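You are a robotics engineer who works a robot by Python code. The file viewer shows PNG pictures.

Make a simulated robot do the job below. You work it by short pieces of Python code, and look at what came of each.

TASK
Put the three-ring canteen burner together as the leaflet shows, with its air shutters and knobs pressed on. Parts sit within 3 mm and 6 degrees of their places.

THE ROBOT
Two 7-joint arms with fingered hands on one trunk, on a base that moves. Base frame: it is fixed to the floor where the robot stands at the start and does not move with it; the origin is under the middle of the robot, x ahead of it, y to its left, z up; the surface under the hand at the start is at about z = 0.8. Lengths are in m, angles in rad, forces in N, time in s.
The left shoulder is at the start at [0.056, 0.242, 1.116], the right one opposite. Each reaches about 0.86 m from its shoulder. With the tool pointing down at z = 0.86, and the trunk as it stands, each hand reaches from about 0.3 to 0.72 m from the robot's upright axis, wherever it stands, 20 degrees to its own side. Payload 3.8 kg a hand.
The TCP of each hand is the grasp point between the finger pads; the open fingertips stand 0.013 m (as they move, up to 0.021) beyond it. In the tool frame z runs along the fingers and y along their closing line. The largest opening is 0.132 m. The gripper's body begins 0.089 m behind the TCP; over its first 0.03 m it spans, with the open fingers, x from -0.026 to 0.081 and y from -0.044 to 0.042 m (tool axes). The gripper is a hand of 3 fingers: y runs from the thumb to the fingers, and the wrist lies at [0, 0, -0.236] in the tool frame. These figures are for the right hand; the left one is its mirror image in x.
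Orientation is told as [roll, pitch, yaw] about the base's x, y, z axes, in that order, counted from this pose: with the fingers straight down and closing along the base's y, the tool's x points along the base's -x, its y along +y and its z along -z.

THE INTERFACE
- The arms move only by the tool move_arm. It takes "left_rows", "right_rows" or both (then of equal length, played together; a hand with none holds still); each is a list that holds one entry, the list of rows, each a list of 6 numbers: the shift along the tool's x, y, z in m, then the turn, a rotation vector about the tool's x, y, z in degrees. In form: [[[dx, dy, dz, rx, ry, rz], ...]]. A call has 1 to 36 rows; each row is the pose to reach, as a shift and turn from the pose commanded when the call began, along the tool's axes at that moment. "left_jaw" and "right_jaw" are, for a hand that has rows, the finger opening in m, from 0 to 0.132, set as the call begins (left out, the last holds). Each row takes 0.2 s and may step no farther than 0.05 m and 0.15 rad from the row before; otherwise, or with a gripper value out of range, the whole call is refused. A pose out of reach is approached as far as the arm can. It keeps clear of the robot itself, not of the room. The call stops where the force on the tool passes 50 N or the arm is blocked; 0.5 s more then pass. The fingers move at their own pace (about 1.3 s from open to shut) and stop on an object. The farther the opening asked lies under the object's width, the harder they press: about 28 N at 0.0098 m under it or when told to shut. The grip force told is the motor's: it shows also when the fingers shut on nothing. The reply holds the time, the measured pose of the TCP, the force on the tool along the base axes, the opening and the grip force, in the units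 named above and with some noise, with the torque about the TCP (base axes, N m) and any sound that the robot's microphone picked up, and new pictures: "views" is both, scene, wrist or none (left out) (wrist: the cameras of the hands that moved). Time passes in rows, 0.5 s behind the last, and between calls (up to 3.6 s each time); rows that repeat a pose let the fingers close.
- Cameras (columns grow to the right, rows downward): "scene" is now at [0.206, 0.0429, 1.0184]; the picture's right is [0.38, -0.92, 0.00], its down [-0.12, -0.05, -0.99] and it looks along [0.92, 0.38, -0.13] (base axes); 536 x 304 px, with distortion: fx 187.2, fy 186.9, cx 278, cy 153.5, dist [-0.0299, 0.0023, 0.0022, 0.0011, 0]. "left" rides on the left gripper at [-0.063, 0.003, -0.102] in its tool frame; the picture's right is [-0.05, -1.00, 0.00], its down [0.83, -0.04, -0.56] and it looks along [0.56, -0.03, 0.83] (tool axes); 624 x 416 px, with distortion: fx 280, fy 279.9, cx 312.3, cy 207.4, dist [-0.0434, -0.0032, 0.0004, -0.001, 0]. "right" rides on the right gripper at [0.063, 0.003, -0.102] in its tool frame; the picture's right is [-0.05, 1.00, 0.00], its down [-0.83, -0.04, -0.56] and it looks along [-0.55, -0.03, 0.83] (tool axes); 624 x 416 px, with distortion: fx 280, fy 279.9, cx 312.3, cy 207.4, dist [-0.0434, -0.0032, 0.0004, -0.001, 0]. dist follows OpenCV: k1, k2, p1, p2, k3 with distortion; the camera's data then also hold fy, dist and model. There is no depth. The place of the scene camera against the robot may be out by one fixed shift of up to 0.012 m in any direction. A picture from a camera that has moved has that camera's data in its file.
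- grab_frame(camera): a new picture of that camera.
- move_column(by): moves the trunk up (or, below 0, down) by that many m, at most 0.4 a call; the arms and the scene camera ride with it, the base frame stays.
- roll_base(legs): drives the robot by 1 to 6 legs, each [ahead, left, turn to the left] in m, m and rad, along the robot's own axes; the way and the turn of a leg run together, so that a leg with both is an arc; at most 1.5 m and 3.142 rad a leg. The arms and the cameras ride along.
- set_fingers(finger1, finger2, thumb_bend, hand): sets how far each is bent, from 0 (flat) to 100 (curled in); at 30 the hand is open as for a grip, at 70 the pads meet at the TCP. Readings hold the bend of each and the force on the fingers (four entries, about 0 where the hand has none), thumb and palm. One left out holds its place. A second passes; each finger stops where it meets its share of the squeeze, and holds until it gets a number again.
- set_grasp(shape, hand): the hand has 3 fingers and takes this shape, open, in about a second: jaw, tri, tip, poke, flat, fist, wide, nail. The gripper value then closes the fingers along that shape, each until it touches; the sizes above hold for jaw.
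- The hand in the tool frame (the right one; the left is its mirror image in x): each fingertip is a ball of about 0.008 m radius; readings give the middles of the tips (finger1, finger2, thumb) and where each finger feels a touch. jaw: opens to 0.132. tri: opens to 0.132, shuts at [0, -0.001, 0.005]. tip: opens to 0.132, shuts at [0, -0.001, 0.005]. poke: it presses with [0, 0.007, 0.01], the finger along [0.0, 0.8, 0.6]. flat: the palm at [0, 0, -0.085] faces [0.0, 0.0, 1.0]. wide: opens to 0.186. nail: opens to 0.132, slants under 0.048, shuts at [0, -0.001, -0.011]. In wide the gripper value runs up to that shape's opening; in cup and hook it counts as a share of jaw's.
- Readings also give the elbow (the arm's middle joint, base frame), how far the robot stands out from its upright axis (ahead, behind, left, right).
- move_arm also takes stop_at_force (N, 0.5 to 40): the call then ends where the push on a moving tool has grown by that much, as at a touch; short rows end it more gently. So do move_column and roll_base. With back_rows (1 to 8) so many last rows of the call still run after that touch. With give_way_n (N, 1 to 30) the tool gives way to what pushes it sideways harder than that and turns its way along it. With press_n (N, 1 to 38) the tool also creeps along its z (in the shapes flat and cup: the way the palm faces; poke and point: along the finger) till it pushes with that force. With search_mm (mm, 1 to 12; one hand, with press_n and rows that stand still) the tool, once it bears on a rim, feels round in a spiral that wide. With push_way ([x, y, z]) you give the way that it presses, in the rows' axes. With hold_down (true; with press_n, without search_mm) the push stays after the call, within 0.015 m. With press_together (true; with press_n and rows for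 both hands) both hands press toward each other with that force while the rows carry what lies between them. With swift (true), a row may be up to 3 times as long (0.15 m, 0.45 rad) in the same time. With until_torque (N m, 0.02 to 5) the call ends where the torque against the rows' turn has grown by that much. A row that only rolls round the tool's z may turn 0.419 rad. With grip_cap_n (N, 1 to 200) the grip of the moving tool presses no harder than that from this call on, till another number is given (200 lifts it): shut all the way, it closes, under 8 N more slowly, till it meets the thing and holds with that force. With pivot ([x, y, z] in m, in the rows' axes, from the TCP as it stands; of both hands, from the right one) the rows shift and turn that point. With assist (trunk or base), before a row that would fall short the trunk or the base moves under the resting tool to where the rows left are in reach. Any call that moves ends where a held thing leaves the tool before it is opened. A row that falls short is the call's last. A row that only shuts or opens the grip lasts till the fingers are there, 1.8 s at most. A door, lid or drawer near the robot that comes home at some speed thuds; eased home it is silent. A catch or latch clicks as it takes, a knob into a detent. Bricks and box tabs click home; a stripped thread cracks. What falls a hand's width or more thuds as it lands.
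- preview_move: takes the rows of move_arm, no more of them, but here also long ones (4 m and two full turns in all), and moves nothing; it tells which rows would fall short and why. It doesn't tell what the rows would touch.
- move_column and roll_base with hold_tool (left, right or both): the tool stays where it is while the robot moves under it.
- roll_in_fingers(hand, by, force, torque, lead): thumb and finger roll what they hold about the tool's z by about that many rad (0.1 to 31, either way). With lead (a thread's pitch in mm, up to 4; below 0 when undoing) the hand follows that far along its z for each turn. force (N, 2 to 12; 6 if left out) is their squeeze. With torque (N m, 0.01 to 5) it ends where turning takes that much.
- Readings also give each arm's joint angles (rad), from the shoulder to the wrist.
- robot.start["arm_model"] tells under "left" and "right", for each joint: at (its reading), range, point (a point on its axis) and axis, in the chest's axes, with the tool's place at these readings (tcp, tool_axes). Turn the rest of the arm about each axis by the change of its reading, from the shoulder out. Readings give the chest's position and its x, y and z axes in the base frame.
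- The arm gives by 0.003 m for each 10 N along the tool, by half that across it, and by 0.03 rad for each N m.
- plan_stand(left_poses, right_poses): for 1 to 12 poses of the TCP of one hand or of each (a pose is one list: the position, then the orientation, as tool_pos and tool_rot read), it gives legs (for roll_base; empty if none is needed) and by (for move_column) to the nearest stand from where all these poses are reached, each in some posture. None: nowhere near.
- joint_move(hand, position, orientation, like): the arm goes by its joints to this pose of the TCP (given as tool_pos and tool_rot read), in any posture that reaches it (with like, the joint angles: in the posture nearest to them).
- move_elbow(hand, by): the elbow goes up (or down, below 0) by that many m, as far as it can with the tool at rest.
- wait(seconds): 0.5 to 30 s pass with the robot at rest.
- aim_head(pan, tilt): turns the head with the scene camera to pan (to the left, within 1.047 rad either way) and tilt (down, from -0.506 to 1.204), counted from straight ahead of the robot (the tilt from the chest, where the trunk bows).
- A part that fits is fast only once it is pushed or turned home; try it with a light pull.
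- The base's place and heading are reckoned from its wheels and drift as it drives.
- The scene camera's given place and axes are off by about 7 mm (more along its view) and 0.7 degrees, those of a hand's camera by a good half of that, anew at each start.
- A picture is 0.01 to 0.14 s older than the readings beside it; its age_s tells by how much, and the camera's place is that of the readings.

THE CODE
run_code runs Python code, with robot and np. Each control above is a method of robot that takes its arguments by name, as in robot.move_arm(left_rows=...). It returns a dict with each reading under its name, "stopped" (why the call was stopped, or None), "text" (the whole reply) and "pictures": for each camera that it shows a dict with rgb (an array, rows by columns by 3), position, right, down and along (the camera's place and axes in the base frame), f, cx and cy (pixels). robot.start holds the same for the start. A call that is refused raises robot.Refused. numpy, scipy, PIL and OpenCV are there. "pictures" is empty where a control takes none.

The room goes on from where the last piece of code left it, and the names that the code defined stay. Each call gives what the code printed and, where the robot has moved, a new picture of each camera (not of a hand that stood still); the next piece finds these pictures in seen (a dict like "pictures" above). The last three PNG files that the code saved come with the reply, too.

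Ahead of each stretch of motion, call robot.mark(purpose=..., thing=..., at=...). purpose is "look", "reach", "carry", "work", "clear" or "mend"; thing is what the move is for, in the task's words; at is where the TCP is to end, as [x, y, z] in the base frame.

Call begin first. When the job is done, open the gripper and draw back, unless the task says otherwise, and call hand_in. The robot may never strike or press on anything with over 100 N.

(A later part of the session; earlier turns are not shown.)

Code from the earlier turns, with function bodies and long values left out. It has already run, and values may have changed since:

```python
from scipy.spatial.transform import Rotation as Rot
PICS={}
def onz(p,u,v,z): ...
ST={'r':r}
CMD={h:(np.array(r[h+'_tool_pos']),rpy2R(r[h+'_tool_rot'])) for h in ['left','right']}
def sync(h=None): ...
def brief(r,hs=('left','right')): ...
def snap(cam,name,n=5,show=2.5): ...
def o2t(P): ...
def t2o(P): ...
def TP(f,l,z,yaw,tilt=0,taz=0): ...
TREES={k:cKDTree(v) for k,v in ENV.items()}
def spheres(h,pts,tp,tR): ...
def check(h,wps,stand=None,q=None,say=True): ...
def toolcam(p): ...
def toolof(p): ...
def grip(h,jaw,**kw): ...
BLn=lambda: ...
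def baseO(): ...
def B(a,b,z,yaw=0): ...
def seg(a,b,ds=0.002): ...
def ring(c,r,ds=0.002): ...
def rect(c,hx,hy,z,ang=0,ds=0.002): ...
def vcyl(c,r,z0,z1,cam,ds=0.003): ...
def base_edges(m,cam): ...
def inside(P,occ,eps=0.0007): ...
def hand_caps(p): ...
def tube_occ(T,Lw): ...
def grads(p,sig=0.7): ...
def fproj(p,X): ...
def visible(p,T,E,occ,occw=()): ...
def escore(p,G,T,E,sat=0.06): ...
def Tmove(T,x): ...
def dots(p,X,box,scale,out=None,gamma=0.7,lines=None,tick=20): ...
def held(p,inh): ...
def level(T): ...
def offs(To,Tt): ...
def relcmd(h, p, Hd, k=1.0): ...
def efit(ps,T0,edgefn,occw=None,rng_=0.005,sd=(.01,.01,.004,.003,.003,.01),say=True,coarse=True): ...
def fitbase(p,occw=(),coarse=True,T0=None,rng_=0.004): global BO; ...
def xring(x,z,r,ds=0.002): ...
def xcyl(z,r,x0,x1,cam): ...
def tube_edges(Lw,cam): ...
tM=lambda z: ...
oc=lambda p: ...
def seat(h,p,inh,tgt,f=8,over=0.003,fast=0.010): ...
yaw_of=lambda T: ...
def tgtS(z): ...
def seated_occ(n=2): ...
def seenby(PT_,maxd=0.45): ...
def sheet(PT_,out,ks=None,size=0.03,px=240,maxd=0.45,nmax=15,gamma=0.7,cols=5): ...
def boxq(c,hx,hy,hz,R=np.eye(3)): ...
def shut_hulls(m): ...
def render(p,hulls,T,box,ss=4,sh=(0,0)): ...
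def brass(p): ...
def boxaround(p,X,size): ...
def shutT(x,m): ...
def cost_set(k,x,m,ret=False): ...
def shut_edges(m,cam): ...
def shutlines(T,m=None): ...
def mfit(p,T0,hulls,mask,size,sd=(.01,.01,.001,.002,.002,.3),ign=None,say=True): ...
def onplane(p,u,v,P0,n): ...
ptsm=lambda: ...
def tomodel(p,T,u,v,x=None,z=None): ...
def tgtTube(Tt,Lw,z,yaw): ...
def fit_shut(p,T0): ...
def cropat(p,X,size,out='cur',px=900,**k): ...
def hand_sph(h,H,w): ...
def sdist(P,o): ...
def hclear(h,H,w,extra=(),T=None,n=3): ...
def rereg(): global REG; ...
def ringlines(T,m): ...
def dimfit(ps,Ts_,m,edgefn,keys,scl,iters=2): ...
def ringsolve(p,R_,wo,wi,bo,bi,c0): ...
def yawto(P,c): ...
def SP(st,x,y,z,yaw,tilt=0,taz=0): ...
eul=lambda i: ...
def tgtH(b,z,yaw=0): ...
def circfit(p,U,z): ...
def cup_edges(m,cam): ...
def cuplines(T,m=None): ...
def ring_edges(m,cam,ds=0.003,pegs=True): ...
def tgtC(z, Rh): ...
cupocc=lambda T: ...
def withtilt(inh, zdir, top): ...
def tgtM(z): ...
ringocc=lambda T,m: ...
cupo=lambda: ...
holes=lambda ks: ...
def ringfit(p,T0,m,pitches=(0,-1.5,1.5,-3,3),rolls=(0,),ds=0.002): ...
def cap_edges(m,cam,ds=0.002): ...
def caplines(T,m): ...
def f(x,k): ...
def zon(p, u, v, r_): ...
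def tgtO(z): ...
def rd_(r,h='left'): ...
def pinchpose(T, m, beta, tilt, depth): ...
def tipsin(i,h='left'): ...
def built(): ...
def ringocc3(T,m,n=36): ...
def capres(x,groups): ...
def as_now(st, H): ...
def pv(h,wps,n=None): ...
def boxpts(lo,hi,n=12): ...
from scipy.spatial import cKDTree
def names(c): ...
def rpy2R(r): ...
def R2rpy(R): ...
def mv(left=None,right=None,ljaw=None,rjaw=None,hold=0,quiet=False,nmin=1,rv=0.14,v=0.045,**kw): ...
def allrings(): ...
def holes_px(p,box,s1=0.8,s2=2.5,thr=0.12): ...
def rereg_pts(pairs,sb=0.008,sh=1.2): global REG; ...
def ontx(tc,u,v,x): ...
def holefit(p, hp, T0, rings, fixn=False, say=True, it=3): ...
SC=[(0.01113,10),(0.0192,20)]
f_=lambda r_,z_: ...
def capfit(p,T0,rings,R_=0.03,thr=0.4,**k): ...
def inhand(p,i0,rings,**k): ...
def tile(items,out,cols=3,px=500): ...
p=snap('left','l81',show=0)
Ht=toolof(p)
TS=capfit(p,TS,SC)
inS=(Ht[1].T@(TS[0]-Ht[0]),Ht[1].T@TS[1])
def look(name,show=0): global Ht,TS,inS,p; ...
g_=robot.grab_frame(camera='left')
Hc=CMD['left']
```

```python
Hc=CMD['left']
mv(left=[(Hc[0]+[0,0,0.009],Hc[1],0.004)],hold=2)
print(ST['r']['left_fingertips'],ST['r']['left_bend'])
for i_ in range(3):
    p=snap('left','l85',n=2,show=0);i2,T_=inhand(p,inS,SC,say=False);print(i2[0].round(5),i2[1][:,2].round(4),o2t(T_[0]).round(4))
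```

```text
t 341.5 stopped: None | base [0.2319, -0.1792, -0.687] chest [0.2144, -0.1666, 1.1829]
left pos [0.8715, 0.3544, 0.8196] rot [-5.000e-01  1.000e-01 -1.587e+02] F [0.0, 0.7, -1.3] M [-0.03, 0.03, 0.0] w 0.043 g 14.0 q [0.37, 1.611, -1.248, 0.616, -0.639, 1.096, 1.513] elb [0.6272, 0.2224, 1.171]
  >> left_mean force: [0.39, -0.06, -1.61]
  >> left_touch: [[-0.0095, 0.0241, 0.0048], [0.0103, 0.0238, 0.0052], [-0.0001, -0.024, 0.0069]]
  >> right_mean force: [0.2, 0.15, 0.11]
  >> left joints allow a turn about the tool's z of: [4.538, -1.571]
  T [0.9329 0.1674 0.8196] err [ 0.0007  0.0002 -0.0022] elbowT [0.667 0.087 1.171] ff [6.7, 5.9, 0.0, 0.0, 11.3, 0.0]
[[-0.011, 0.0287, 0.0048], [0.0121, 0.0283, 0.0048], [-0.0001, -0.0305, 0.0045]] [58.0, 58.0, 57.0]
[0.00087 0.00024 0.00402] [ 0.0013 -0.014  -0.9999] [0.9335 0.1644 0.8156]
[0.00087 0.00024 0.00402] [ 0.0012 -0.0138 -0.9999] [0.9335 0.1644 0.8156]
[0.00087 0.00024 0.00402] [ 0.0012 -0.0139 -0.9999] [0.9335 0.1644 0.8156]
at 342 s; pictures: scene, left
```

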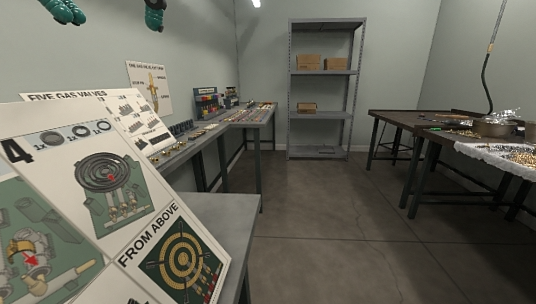

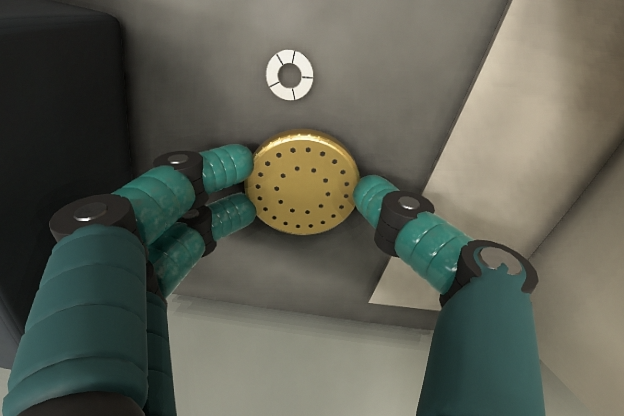

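```python
Hc=CMD['left']
mv(left=[(Hc[0]+[0,0,0.005],Hc[1],0.0012)])
print(ST['r']['left_fingertips'],ST['r']['left_bend'])
p=snap('left','l86',n=3,show=0);i3,T_=inhand(p,i2,SC);print(i3[0].round(5),i3[1][:,2].round(4),o2t(T_[0]).round(4))
```

```text
t 343.1 stopped: None | base [0.2319, -0.1792, -0.687] chest [0.2144, -0.1666, 1.1829]
left pos [0.8698, 0.3524, 0.8249] rot [-5.000e-01  1.000e-01 -1.587e+02] F [0.2, 0.3, -1.2] M [0.04, 0.01, -0.02] w 0.043 g 13.9 q [0.361, 1.637, -1.248, 0.656, -0.634, 1.084, 1.524] elb [0.624, 0.219, 1.1773]
  >> left_touch: [[-0.0095, 0.0247, 0.0054], [0.0104, 0.024, 0.0052], [-0.0004, -0.0238, 0.0058]]
  >> left joints allow a turn about the tool's z of: [4.538, -1.571]
  T [0.9309 0.1658 0.8249] err [-0.001  -0.0018 -0.0019] elbowT [0.663 0.084 1.177] ff [6.6, 5.7, 0.0, 0.0, 11.2, 0.0]
[[-0.011, 0.0287, 0.0048], [0.0121, 0.0283, 0.0048], [-0.0001, -0.0305, 0.0045]] [58.0, 58.0, 57.0]
holefit n 30 of 31 rms px 0.055
[0.0009  0.00023 0.00408] [ 6.000e-04 -1.500e-02 -9.999e-01] [0.9339 0.1666 0.8209]
at 343 s; pictures: scene, left
```

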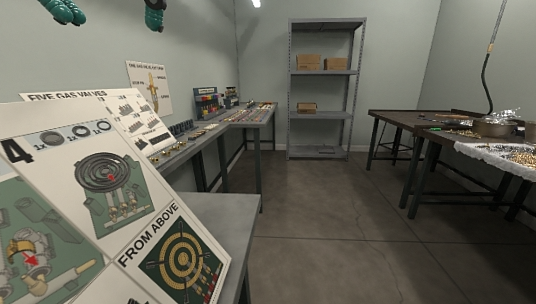

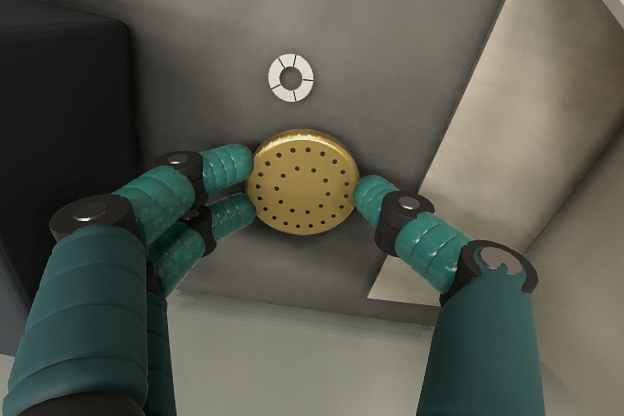

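```python
_spheres=spheres
OPEN={'left':0.043,'right':0.061}
def spheres(h,pts,tp,tR):
    S=[s for s in _spheres(h,pts,tp,tR) if s[2] not in('hand','tips','wrist')]
    S+=[(pts[5],0.042,'wrist'),(tp+tR@[0,0,-0.19],0.036,'flange'),(tp+tR@[0,0,-0.15],0.04,'hand'),(tp+tR@[0.08*(1 if h=='right' else -1),0,-0.125],0.018,'cam')]
    return S+hand_sph(h,(tp,tR),OPEN[h])[::2]+hand_sph(h,(tp,tR),OPEN[h])[-2:]
D_=TREES['mleaf'].data;print(D_.min(0),D_.max(0),len(D_))
g1,g2=np.meshgrid(np.linspace(0,1,60),np.linspace(0.224,0.66,50))
TREES['mleaf']=cKDTree(np.c_[0.80+0.16*g1.ravel(),g2.ravel(),0.801+0.274*g1.ravel()])
Rw=CMD['left'][1]
wc=[(t2o([0.928,0.156,0.85]),Rw,0.02),(t2o([0.91,0.143,0.878]),Rw,0.025),(t2o([0.86,0.14,0.895]),Rw),(t2o([0.79,0.16,0.908]),Rw),(t2o([0.70,0.245,0.925]),Rw),(t2o([0.60,0.334,0.928]),Rw),(t2o([0.575,0.351,0.925]),Rw,0.015)]
check('left',wc);print(pv('left',wc,24)['text'].split('\n')[0])
```

```text
[0.799 0.228 0.81 ] [0.97  0.658 1.075] 640
left err max 0.0000/0.000 end 0.0000 q [ 0.9   2.53 -2.56  1.6  -0.1   0.67  0.64] elbowT [0.482 0.16  1.374] {'mleaf': (0.016, 'th2'), 'labelbox': (0.009, 'f-1'), 'backwall': (0.066, 'wrist')}
every row is in reach
at 343 s; pictures: scene
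```

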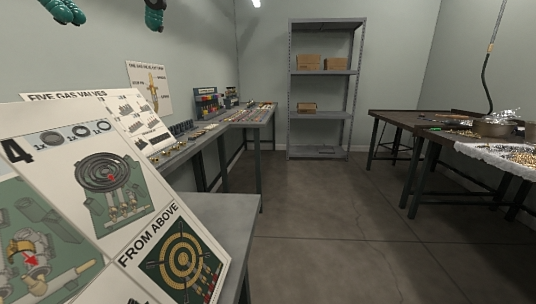

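```python
wc[0]=(t2o([0.928,0.159,0.85]),Rw,0.018);wc[1]=(t2o([0.91,0.145,0.88]),Rw,0.022)
robot.mark(purpose='carry',thing='small cap',at=list(map(float,t2o([0.575,0.351,0.902]))))
mv(left=wc,v=0.032)
p=snap('left','l87',show=2);i4,T_=inhand(p,i3,SC);print(i4[0].round(5),i4[1][:,2].round(4),o2t(T_[0]).round(4))
```

```text
!! resync left short of the last row by [ 0.3307 -0.1468 -0.0335]
t 344.8 stopped: stopped in row 7 (left hand): the held thing left the tool; the commanded pose is now the measured one | base [0.232, -0.1791, -0.687] chest [0.2157, -0.166, 1.1824]
left pos [0.8149, 0.3163, 0.8915] rot [  -0.7    0.3 -158.5] F [0.2, -0.7, -0.3] M [-0.02, -0.01, -0.01] w 0.016 g 0.1 q [0.25, 2.059, -1.281, 1.312, -0.517, 0.84, 1.639] elb [0.59, 0.2228, 1.3062]
  >> left joints allow a turn about the tool's z of: [4.712, -1.396]
  >> stopped in row 7 (left hand): the held thing left the tool; the commanded pose is now the measured one
  T [0.8699 0.1414 0.8915] err [0. 0. 0.] elbowT [0.631 0.094 1.306] ff [0.0, 0.0, 0.1, 0.1, 0.0, 0.0]
holefit n 9 of 9 rms px 3.904
[-0.00503  0.01179  0.0123 ] [ 0.4053  0.0204 -0.914 ] [0.8645 0.1279 0.8807]
at 345 s; pictures: scene, left, l87.png
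```

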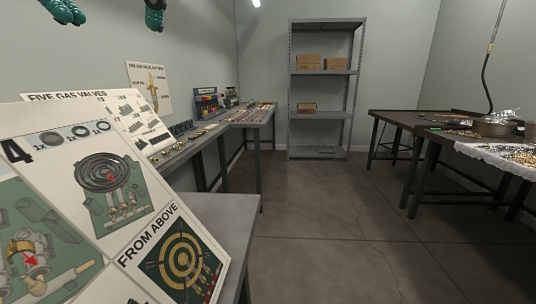

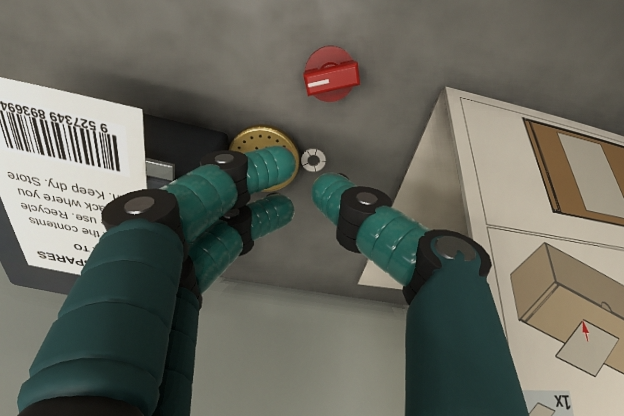

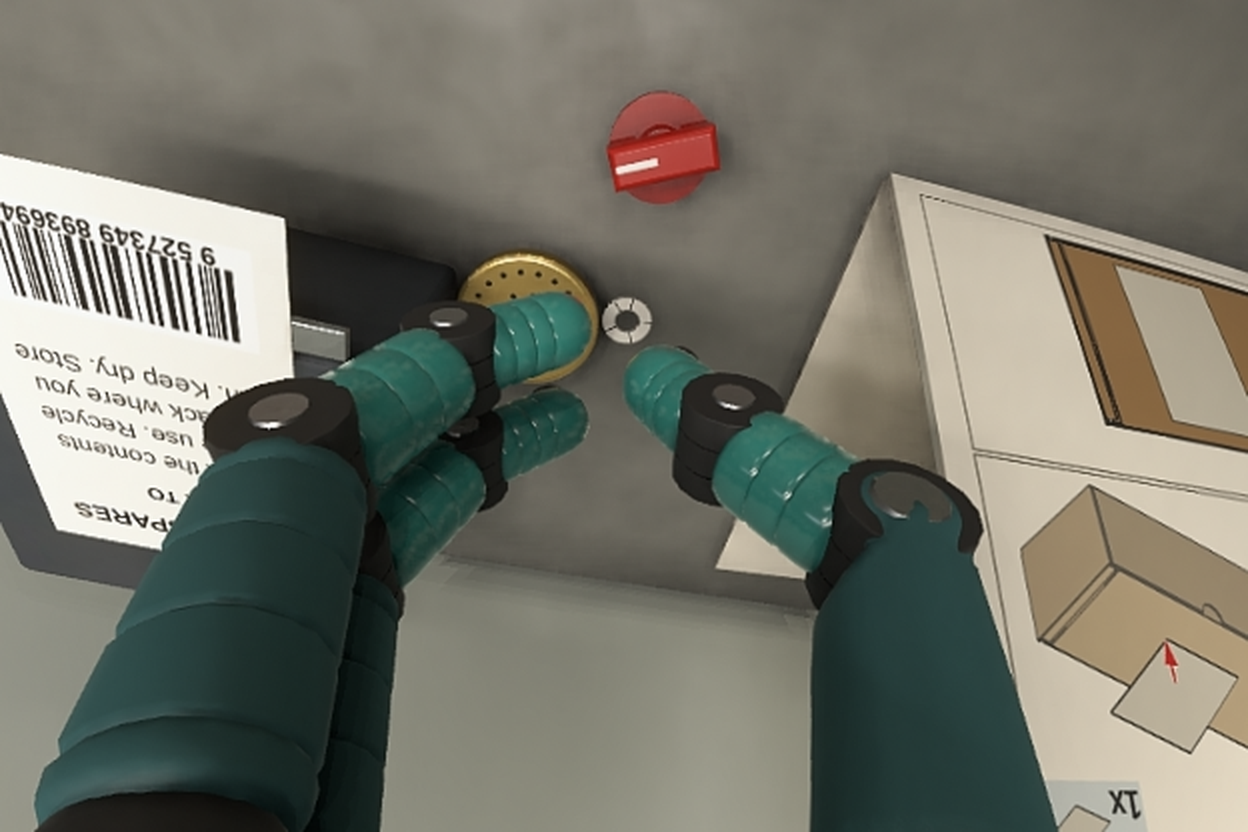

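```python
sync()
robot.mark(purpose='mend',thing='small cap',at=list(map(float,t2o([0.869,0.112,0.815]))))
def fingers(h,f1=None,f2=None,th=None):
    k={n:v for n,v in (('finger1',f1),('finger2',f2),('thumb_bend',th)) if v is not None}
    r=robot.set_fingers(hand=h,**k);ST['r']=r;brief(r,[h]);print('  tips',r[h+'_fingertips'],'ff',r[h+'_finger forces'],'bend',r[h+'_bend']);return r
fingers('left',72,72,39)
p=snap('left','l88',show=2)
for nm,uv,z in [('cap',(264,157),0.8103),('washer',(313.5,160),0.803),('knob',(331,74),0.805),('box corner bot',(228,134),0.801),('label corner',(143,108),0.881),('sheet corner',(446,87),0.801)]:
    print(nm,o2t(onz(p,*uv,z)).round(4))
```

```text
t 346.5 stopped: None | base [0.2319, -0.1792, -0.687] chest [0.2142, -0.1673, 1.1826]
left pos [0.8142, 0.316, 0.8931] rot [  -0.6    0.5 -158.7] F [0.3, -0.5, 0.1] M [0.01, -0.04, -0.02] w 0.0414 g 0.1 q [0.25, 2.058, -1.281, 1.311, -0.518, 0.841, 1.639] elb [0.5861, 0.2238, 1.3055]
  >> left_mean force: [0.07, 0.11, 0.03]
  >> right_mean force: [-0.16, -0.03, -0.24]
  tips [[-0.0123, 0.0043, 0.0029], [0.0121, 0.0033, 0.0027], [-0.0002, -0.0509, 0.0069]] ff [0.0, 0.0, 0.0, 0.0, 0.0, 0.0] bend [72.0, 72.0, 52.0]
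cap [0.8938 0.1167 0.8103]
washer [0.8916 0.1521 0.803 ]
knob [0.8317 0.149  0.805 ]
box corner bot [0.8863 0.0889 0.801 ]
label corner [0.8497 0.0718 0.881 ]
sheet corner [0.8218 0.2251 0.801 ]
at 347 s; pictures: scene, left, l88.png
```

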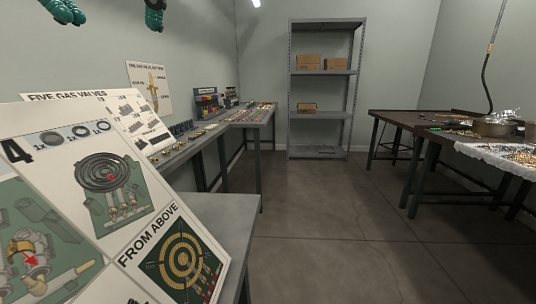

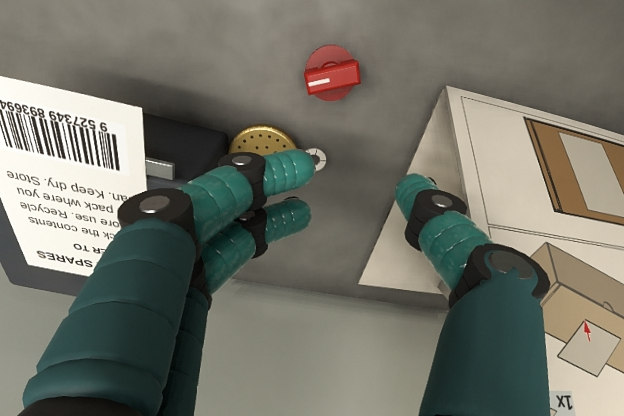

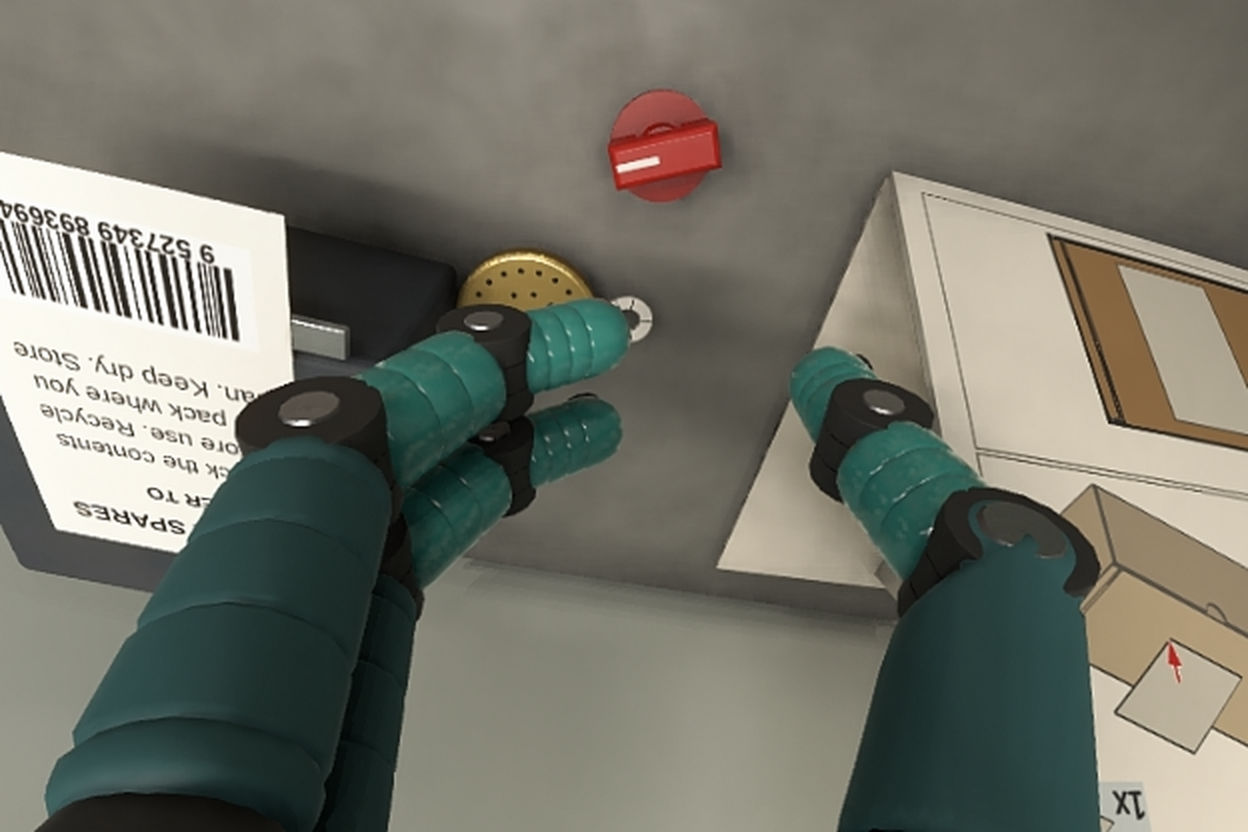

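```python
print(ST['r']['text'][:900])
tile([(k,(330,150,600,330)) for k in ['l71','l75','l84','l79','l87','l88']],'a',cols=2,px=810)
tile([(k,(40,120,340,260)) for k in ['l71','l75','l84','l79','l87','l88']],'b',cols=2,px=810)
```

```text
time_s: 346.5
left_tool_pos: [0.8142, 0.316, 0.8931]
left_tool_rot: [-0.011, 0.009, -2.769]
left_wrist_force: [0.3, -0.5, 0.1]
left_mean force: [0.07, 0.11, 0.03]
left_moment: [0.01, -0.04, -0.02]
left_width: 0.0414
left_grip_force: 0.1
left_shape: fingers
left_bend: [72.0, 72.0, 52.0]
left_finger forces: [0.0, 0.0, 0.0, 0.0, 0.0, 0.0]
left_fingertips: [[-0.0123, 0.0043, 0.0029], [0.0121, 0.0033, 0.0027], [-0.0002, -0.0509, 0.0069]]
left_joint angles: [0.25, 2.058, -1.281, 1.311, -0.518, 0.841, 1.639]
left_elbow: [0.5861, 0.2238, 1.3055]
right_tool_pos: [0.5654, -0.5562, 1.1496]
right_tool_rot: [0.06, -0.169, -1.04]
right_wrist_force: [-0.3, -0.5, -0.3]
right_mean force: [-0.16, -0.03, -0.24]
right_moment: [-0.03, -0.03, 0.04]
right_width: 0.0614
right_grip_force: 0.0
right_shape: jaw
right_bend: [51.0, 51.0, 51.0]
right_finger forces: [0.0, 0.0, 0.1, 0.0, 0.1, 0.0]
right_fingertips: [[0
at 347 s; pictures: a.png, b.png
```

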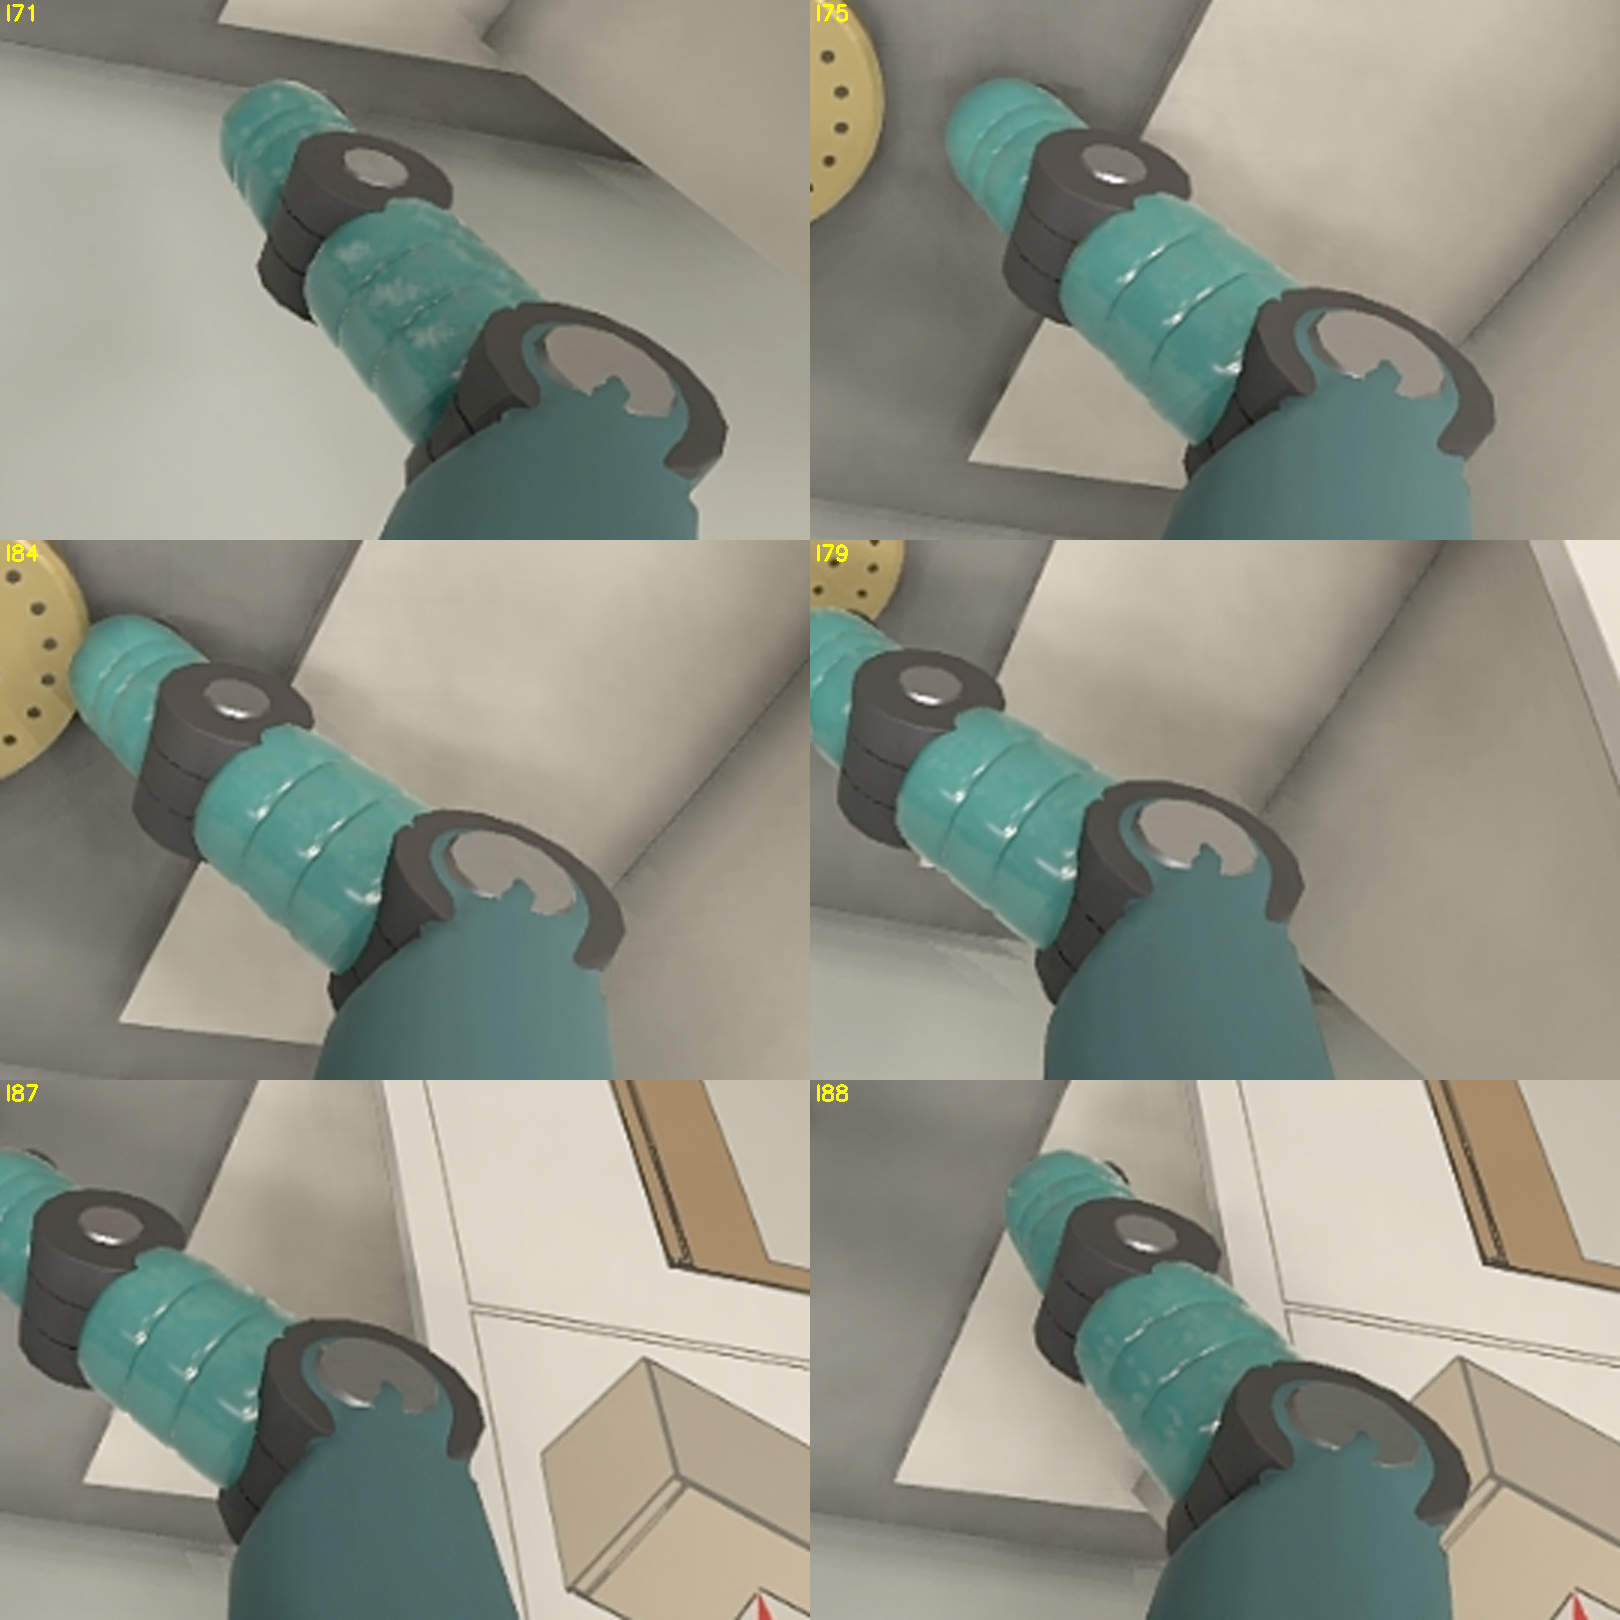

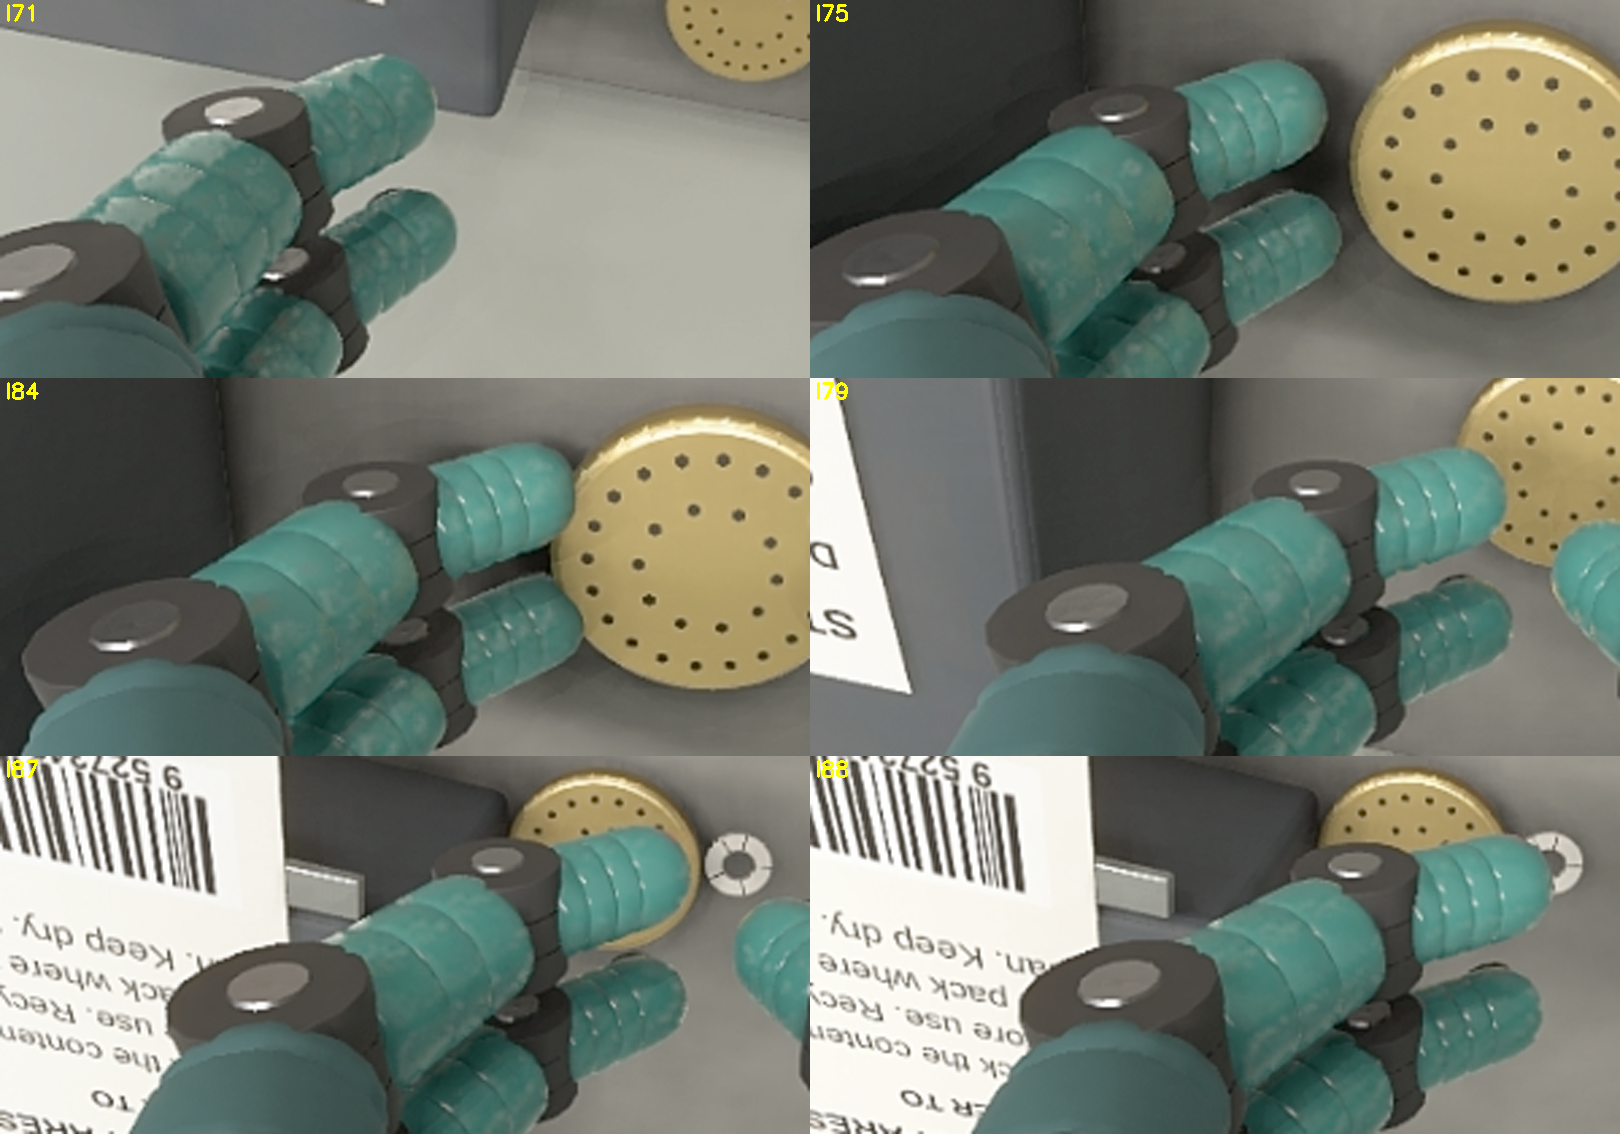

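```python
TH_={'l71':((375,168),(607,365)),'l75':((303,163),(567,352)),'l84':((236,157),(510,330)),'l79':((120,144),(387,298)),'l87':((110,145),(377,292)),'l88':((335,153),(542,340))}
FI_={'l71':((235,110),(22,270)),'l75':((311,108),(80,260)),'l84':((369,106),(134,247)),'l79':((504,104),(277,229)),'l87':((497,104),(268,230)),'l88':((544,109),(310,226))}
for k in TH_:
    tc=toolcam(PICS[k]);rd0=PICS[k]['read'];tp=np.array(rd0['left_fingertips'])
    d1=ontx(tc,330+TH_[k][0][0]/3-.5,150+TH_[k][0][1]/3-.5,-0.0098);m1=ontx(tc,330+TH_[k][1][0]/3-.5,150+TH_[k][1][1]/3-.5,-0.0118)
    d2=ontx(tc,40+FI_[k][0][0]/2.7-.5,120+FI_[k][0][1]/2.7-.5,-0.0215);m2=ontx(tc,40+FI_[k][1][0]/2.7-.5,120+FI_[k][1][1]/2.7-.5,-0.0235)
    an=lambda a,b,s:(round(np.degrees(np.arctan2(s*(b[1]-a[1]),b[2]-a[2])),1),round(np.hypot(*(b-a)[1:])*1000,1))
    print(k,rd0['left_bend'],'thumb mid',m1[1:].round(4),'dist',d1[1:].round(4),'tip',tp[2][1:],'prox',an(np.array([0,-0.033,-0.098]),m1,1),'mid',an(m1,d1,1),'distal',an(d1,tp[2],1),'| finger',m2[1:].round(4),d2[1:].round(4),tp[0][1:],an(m2,d2,-1),an(d2,tp[0],-1))
```

```text
l71 [44.0, 44.0, 45.0] thumb mid [-0.06   -0.0519] dist [-0.054  -0.0188] tip [-0.0521  0.0057] prox (np.float64(-30.3), np.float64(53.5)) mid (np.float64(10.3), np.float64(33.6)) distal (np.float64(4.4), np.float64(24.6)) | finger [ 0.0543 -0.0539] [ 0.0562 -0.0196] [0.0511 0.0057] (np.float64(-3.2), np.float64(34.3)) (np.float64(11.3), np.float64(25.8))
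l75 [52.0, 52.0, 51.0] thumb mid [-0.0571 -0.0504] dist [-0.0453 -0.0185] tip [-0.0393  0.0038] prox (np.float64(-26.9), np.float64(53.4)) mid (np.float64(20.4), np.float64(34.0)) distal (np.float64(15.1), np.float64(23.1)) | finger [ 0.0506 -0.0522] [ 0.0478 -0.0182] [0.0382 0.006 ] (np.float64(4.7), np.float64(34.1)) (np.float64(21.5), np.float64(26.1))
l84 [58.0, 58.0, 57.0] thumb mid [-0.0533 -0.0478] dist [-0.0374 -0.0179] tip [-0.0305  0.0045] prox (np.float64(-22.0), np.float64(54.1)) mid (np.float64(27.9), np.float64(33.9)) distal (np.float64(17.1), np.float64(23.4)) | finger [ 0.0474 -0.0501] [ 0.0413 -0.017 ] [0.0287 0.0048] (np.float64(10.4), np.float64(33.7)) (np.float64(30.0), np.float64(25.2))
l79 [62.0, 63.0, 62.0] thumb mid [-0.0434 -0.0441] dist [-0.0238 -0.0162] tip [-0.0212  0.0039] prox (np.float64(-10.9), np.float64(54.9)) mid (np.float64(35.1), np.float64(34.1)) distal (np.float64(7.5), np.float64(20.3)) | finger [ 0.037  -0.0465] [ 0.0257 -0.0147] [0.0205 0.0052] (np.float64(19.6), np.float64(33.8)) (np.float64(14.6), np.float64(20.6))
l87 [65.0, 65.0, 66.0] thumb mid [-0.0428 -0.0434] dist [-0.0226 -0.0166] tip [-0.016   0.0042] prox (np.float64(-10.2), np.float64(55.5)) mid (np.float64(37.0), np.float64(33.6)) distal (np.float64(17.6), np.float64(21.8)) | finger [ 0.0377 -0.0468] [ 0.0265 -0.0148] [0.0159 0.0045] (np.float64(19.3), np.float64(33.9)) (np.float64(28.8), np.float64(22.0))
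l88 [72.0, 72.0, 52.0] thumb mid [-0.0556 -0.049 ] dist [-0.0503 -0.0159] tip [-0.0509  0.0069] prox (np.float64(-24.8), np.float64(54.0)) mid (np.float64(9.2), np.float64(33.6)) distal (np.float64(-1.6), np.float64(22.8)) | finger [ 0.0345 -0.0459] [ 0.0206 -0.0156] [0.0043 0.0029] (np.float64(24.6), np.float64(33.3)) (np.float64(41.4), np.float64(24.6))
at 347 s; pictures: none, as the robot has not moved
```

```python
def hand_sph(h,H,w):
    out=[];ww=w if isinstance(w,(tuple,list)) else (w,w)
    for i,xs in enumerate((0.012,-0.012,0)):
        s=-1 if i==2 else 1;y=ww[1 if i==2 else 0]/2+0.008
        if i==2: yd,ym=np.interp(y,[0.008,0.03,0.039,0.052,0.075],[0.022,0.0375,0.0455,0.054,0.072]),np.interp(y,[0.008,0.03,0.039,0.052,0.075],[0.043,0.053,0.057,0.06,0.062])
        else: yd,ym=np.interp(y,[0.004,0.029,0.038,0.051,0.074],[0.021,0.0413,0.048,0.056,0.067]),np.interp(y,[0.004,0.029,0.038,0.051,0.074],[0.0345,0.0474,0.0506,0.054,0.056])
        J=[np.array([xs,s*y,0.005]),np.array([xs,s*yd,-0.017]),np.array([xs,s*ym,-0.049]),np.array([xs,s*0.033,-0.098])]
        for k,(a,b,r0_,r1_) in enumerate(zip(J[:-1],J[1:],(0.008,0.0098,0.012),(0.0098,0.012,0.012))):
            for t in np.linspace(0,1,8): out.append((H[0]+H[1]@(a+(b-a)*t),r0_+(r1_-r0_)*t,'%s%d'%(['f+','f-','th'][i],k)))
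    out.append((H[0]+H[1]@[0.063*(1 if h=='right' else -1),0,-0.112],0.022,'cam'))
    for y_ in(-0.02,0.02): out.append((H[0]+H[1]@[0,y_,-0.115],0.027,'palm'))
    return out
def boxgrid(lo,hi,d=0.003):
    return np.stack(np.meshgrid(*[np.linspace(a,b,max(2,int((b-a)/d)+1)) for a,b in zip(lo,hi)]),-1).reshape(-1,3)
TREES['labelbox']=cKDTree(np.vstack([boxgrid([0.886,-0.034,0.801],[0.994,0.089,0.878],0.004),boxgrid([0.8497,-0.015,0.879],[0.97,0.072,0.882])]))
TREES['knobA']=cKDTree(boxgrid([0.823,0.133,0.801],[0.84,0.165,0.8225]))
TREES['rack']=cKDTree(boxgrid([0.68,0.02,0.801],[0.80,0.205,0.85],0.01))
OPEN['left']=(0.024,0.086)
capT=np.array([0.8938,0.1167]);az=np.radians(195);Rg=TP(0,0,0,105)[1]
cen_=capT+0.0175*np.array([np.cos(az),np.sin(az)])
wps=[(t2o([*cen_,0.89]),Rg),(t2o([*cen_,0.826]),Rg,0.015)]
check('left',wps);check('left',wps+[(t2o([*cen_,0.815]),Rg)]);print(pv('left',wps,16)['text'])
```

```text
left err max 0.0000/0.000 end 0.0000 q [ 0.36  1.89 -1.33  1.25 -0.67  0.79  0.28] elbowT [0.649 0.098 1.256] {'mleaf': (0.017, 'th2'), 'labelbox': (0.009, 'f+1'), 'knobA': (0.011, 'f-0'), 'rack': (0.027, 'f-1'), 'backwall': (0.09, 'th2')}
left err max 0.0000/0.000 end 0.0000 q [ 0.36  1.86 -1.33  1.24 -0.67  0.78  0.28] elbowT [0.652 0.098 1.247] {'mleaf': (0.017, 'th2'), 'labelbox': (0.008, 'f+2'), 'knobA': (0.009, 'f-0'), 'rack': (0.023, 'f-1'), 'backwall': (0.09, 'th2')}
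every row is in reach
left fingertips at the last pose, as now bent (base frame): [[0.818, 0.297, 0.824], [0.828, 0.276, 0.824], [0.872, 0.311, 0.82]]
at 347 s; pictures: scene
```

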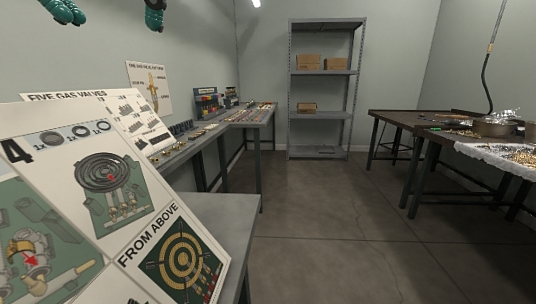

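```python
fingers('left',63,63)
cen_=capT+0.0165*np.array([np.cos(az),np.sin(az)])
wps=[(t2o([*cen_,0.888]),Rg),(t2o([*cen_,0.83]),Rg,0.018)]
mv(left=wps,rv=0.2)
p=snap('left','l89',show=2);Ht=toolof(p);TS=capfit(p,(t2o([*capT,0.8103]),np.eye(3)),SC);print(o2t(TS[0]).round(4),TS[1][:,2].round(4))
inS=(Ht[1].T@(TS[0]-Ht[0]),Ht[1].T@TS[1]);print('in hand',inS[0].round(5),inS[1][:,2].round(4),tipsin(inS),'cmd-tool',(CMD['left'][0]-Ht[0]).round(4));print(ST['r']['left_fingertips'])
```

```text
t 347.5 stopped: None | base [0.2319, -0.1792, -0.687] chest [0.2142, -0.1673, 1.1826]
left pos [0.8142, 0.3161, 0.8932] rot [  -0.6    0.5 -158.7] F [-0.8, 0.1, 0.0] M [0.0, 0.0, 0.0] w 0.0677 g 0.0 q [0.25, 2.058, -1.281, 1.311, -0.518, 0.841, 1.639] elb [0.5861, 0.2238, 1.3055]
  >> left_mean force: [0.07, 0.11, -0.15]
  >> right_mean force: [-0.3, -0.24, 0.01]
  tips [[-0.0116, 0.0196, 0.0049], [0.0117, 0.0193, 0.0055], [0.0004, -0.0633, 0.0052]] ff [0.0, 0.0, 0.0, 0.0, 0.1, 0.0] bend [63.0, 63.0, 43.0]
t 350.6 stopped: None | base [0.2319, -0.1792, -0.687] chest [0.2142, -0.1673, 1.1826]
left pos [0.827, 0.289, 0.8307] rot [ -0.3   0.2 116.5] F [-0.5, -0.4, -0.6] M [-0.01, 0.03, 0.0] w 0.0681 g 0.0 q [0.325, 1.902, -1.292, 1.265, -0.656, 0.784, 0.274] elb [0.6067, 0.2299, 1.2615]
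  >> left joints allow a turn about the tool's z of: [3.142, -2.618]
  T [0.8763 0.1122 0.8307] err [-0.0015 -0.0005  0.0007] elbowT [0.649 0.098 1.261] ff [0.1, 0.0, 0.1, 0.0, 0.0, 0.0]
holefit n 30 of 31 rms px 0.058
[0.897  0.1169 0.8105] [1.e-03 4.e-04 1.e+00]
in hand [ 0.00172 -0.02182  0.02024] [ 0.0044 -0.0041 -1.    ] [[0.0443, 0.015], [0.0428, 0.0148], [0.0414, 0.0152]] cmd-tool [ 0.0025 -0.     -0.0007]
[[-0.0123, 0.0201, 0.005], [0.0117, 0.0198, 0.0053], [0.0004, -0.0633, 0.0052]]
at 351 s; pictures: scene, left, l89.png
```

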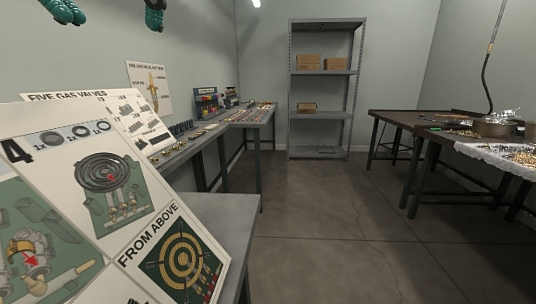

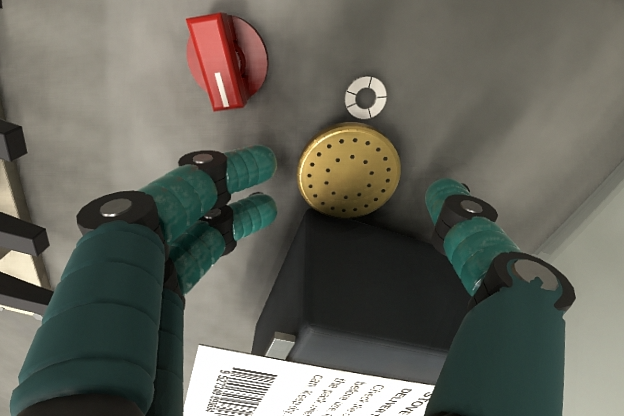

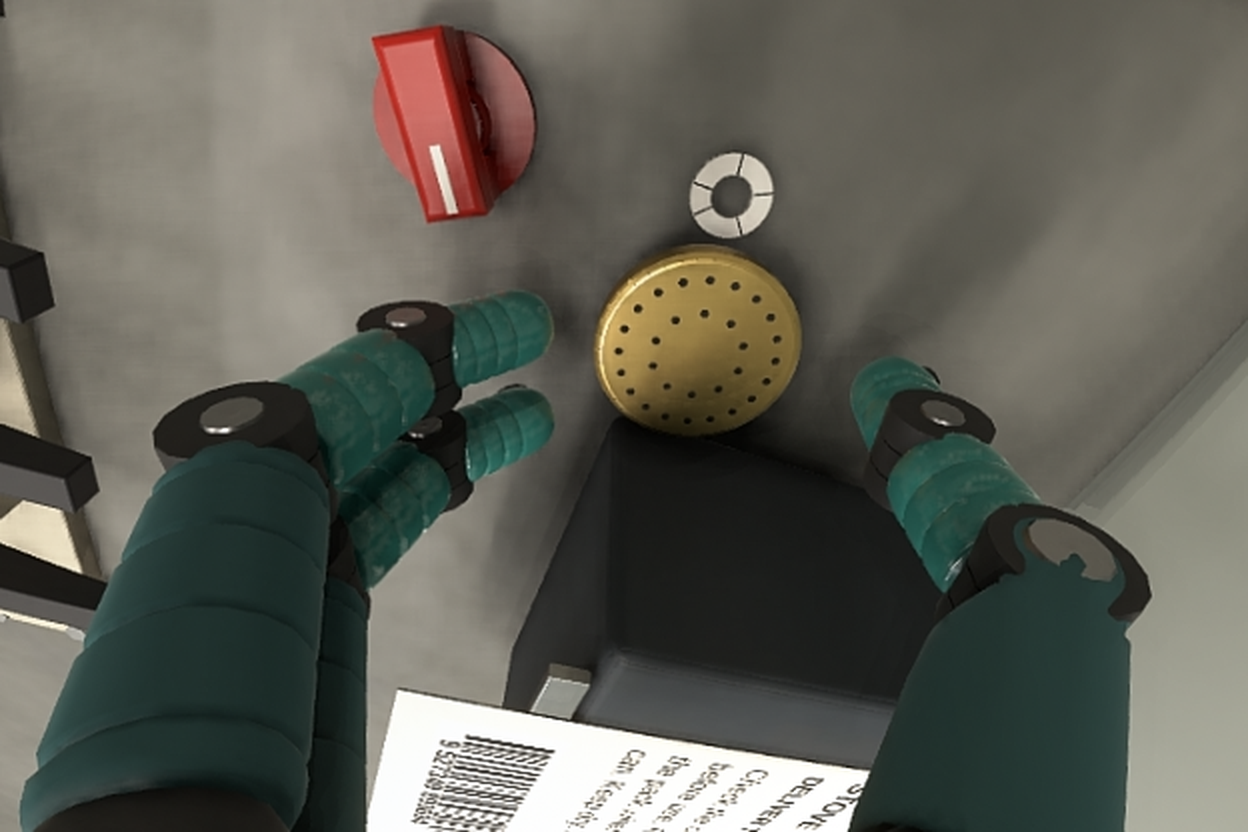

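```python
Hc=CMD['left'];off=(Hc[0]-Ht[0])
xy=(TS[0]-Hc[1]@[0,-0.0222,0])[:2]+0.5*off[:2]
tgt=np.r_[xy,TS[0][2]+0.0040-0.0022]
mv(left=[(tgt+[0,0,0.005],Hc[1],0.005),(tgt,Hc[1],0.003)],stop_at_force=4)
look('l90')
fingers('left',73,73,60)
look('l91',2)
```

```text
!! resync left short of the last row by [-0.0006 -0.0006  0.0018]
t 352.8 stopped: stopped in row 6 (left hand): the force on the tool changed by as much as was asked; the commanded pose now lies on the row's line, as far along as the tool got | base [0.2318, -0.1792, -0.687] chest [0.2141, -0.1674, 1.1826]
left pos [0.8272, 0.2872, 0.8141] rot [  0.    0.2 116.5] F [0.4, -0.6, 1.4] M [-0.02, 0.01, 0.01] w 0.0679 g 0.6 q [0.321, 1.866, -1.292, 1.248, -0.668, 0.766, 0.283] elb [0.6101, 0.2287, 1.2487]
  >> left_touch: [[-0.0123, 0.0185, 0.0143], -, -]
  >> left joints allow a turn about the tool's z of: [3.316, -2.618]
  >> stopped in row 6 (left hand): the force on the tool changed by as much as was asked; the commanded pose now lies on the row's line, as far along as the tool got
  T [0.8761 0.1104 0.8141] err [0. 0. 0.] elbowT [0.652 0.096 1.249] ff [1.5, 0.3, 0.0, 0.1, 0.0, 0.1]
holefit n 20 of 29 rms px 2.521
[0.8959 0.1171 0.8079] [ 0.1498 -0.2399  0.9592]
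in hand [-0.00022 -0.02216  0.00683] [ 0.2845 -0.0301 -0.9582] [[0.0431, -0.003], [0.0431, 0.004], [0.0411, 0.003]] cmd-tool [ 0.0017 -0.0004 -0.0005]
t 354.0 stopped: None | base [0.2319, -0.1792, -0.687] chest [0.2143, -0.1672, 1.1826]
left pos [0.8255, 0.289, 0.8154] rot [ -0.3   0.2 116.6] F [1.0, 1.9, 1.9] M [0.02, 0.02, 0.02] w 0.0448 g 11.3 q [0.319, 1.868, -1.292, 1.25, -0.668, 0.763, 0.283] elb [0.6076, 0.2339, 1.2479]
  >> left_mean force: [0.82, 0.91, 1.95]
  >> left_touch: [[-0.0104, 0.0107, 0.0061], [0.0085, 0.011, 0.0055], [0.0002, -0.0358, 0.0062]]
  >> right_mean force: [-0.35, -0.17, 0.1]
  tips [[-0.0129, 0.017, 0.0057], [0.0123, 0.0168, 0.006], [0.0005, -0.0423, 0.0054]] ff [6.6, 3.7, 0.1, 0.0, 12.8, 0.0] bend [65.0, 64.0, 54.0]
holefit n 30 of 31 rms px 0.055
[0.8872 0.1143 0.8107] [-0.0203 -0.0071  0.9998]
in hand [ 0.00074 -0.01206  0.00472] [-4.000e-04  1.520e-02 -9.999e-01] [[0.0321, -0.0005], [0.0311, -0.0008], [0.0302, -0.0011]] cmd-tool [ 0.0011 -0.0013 -0.0013]
at 354 s; pictures: scene, left, l91.png
```

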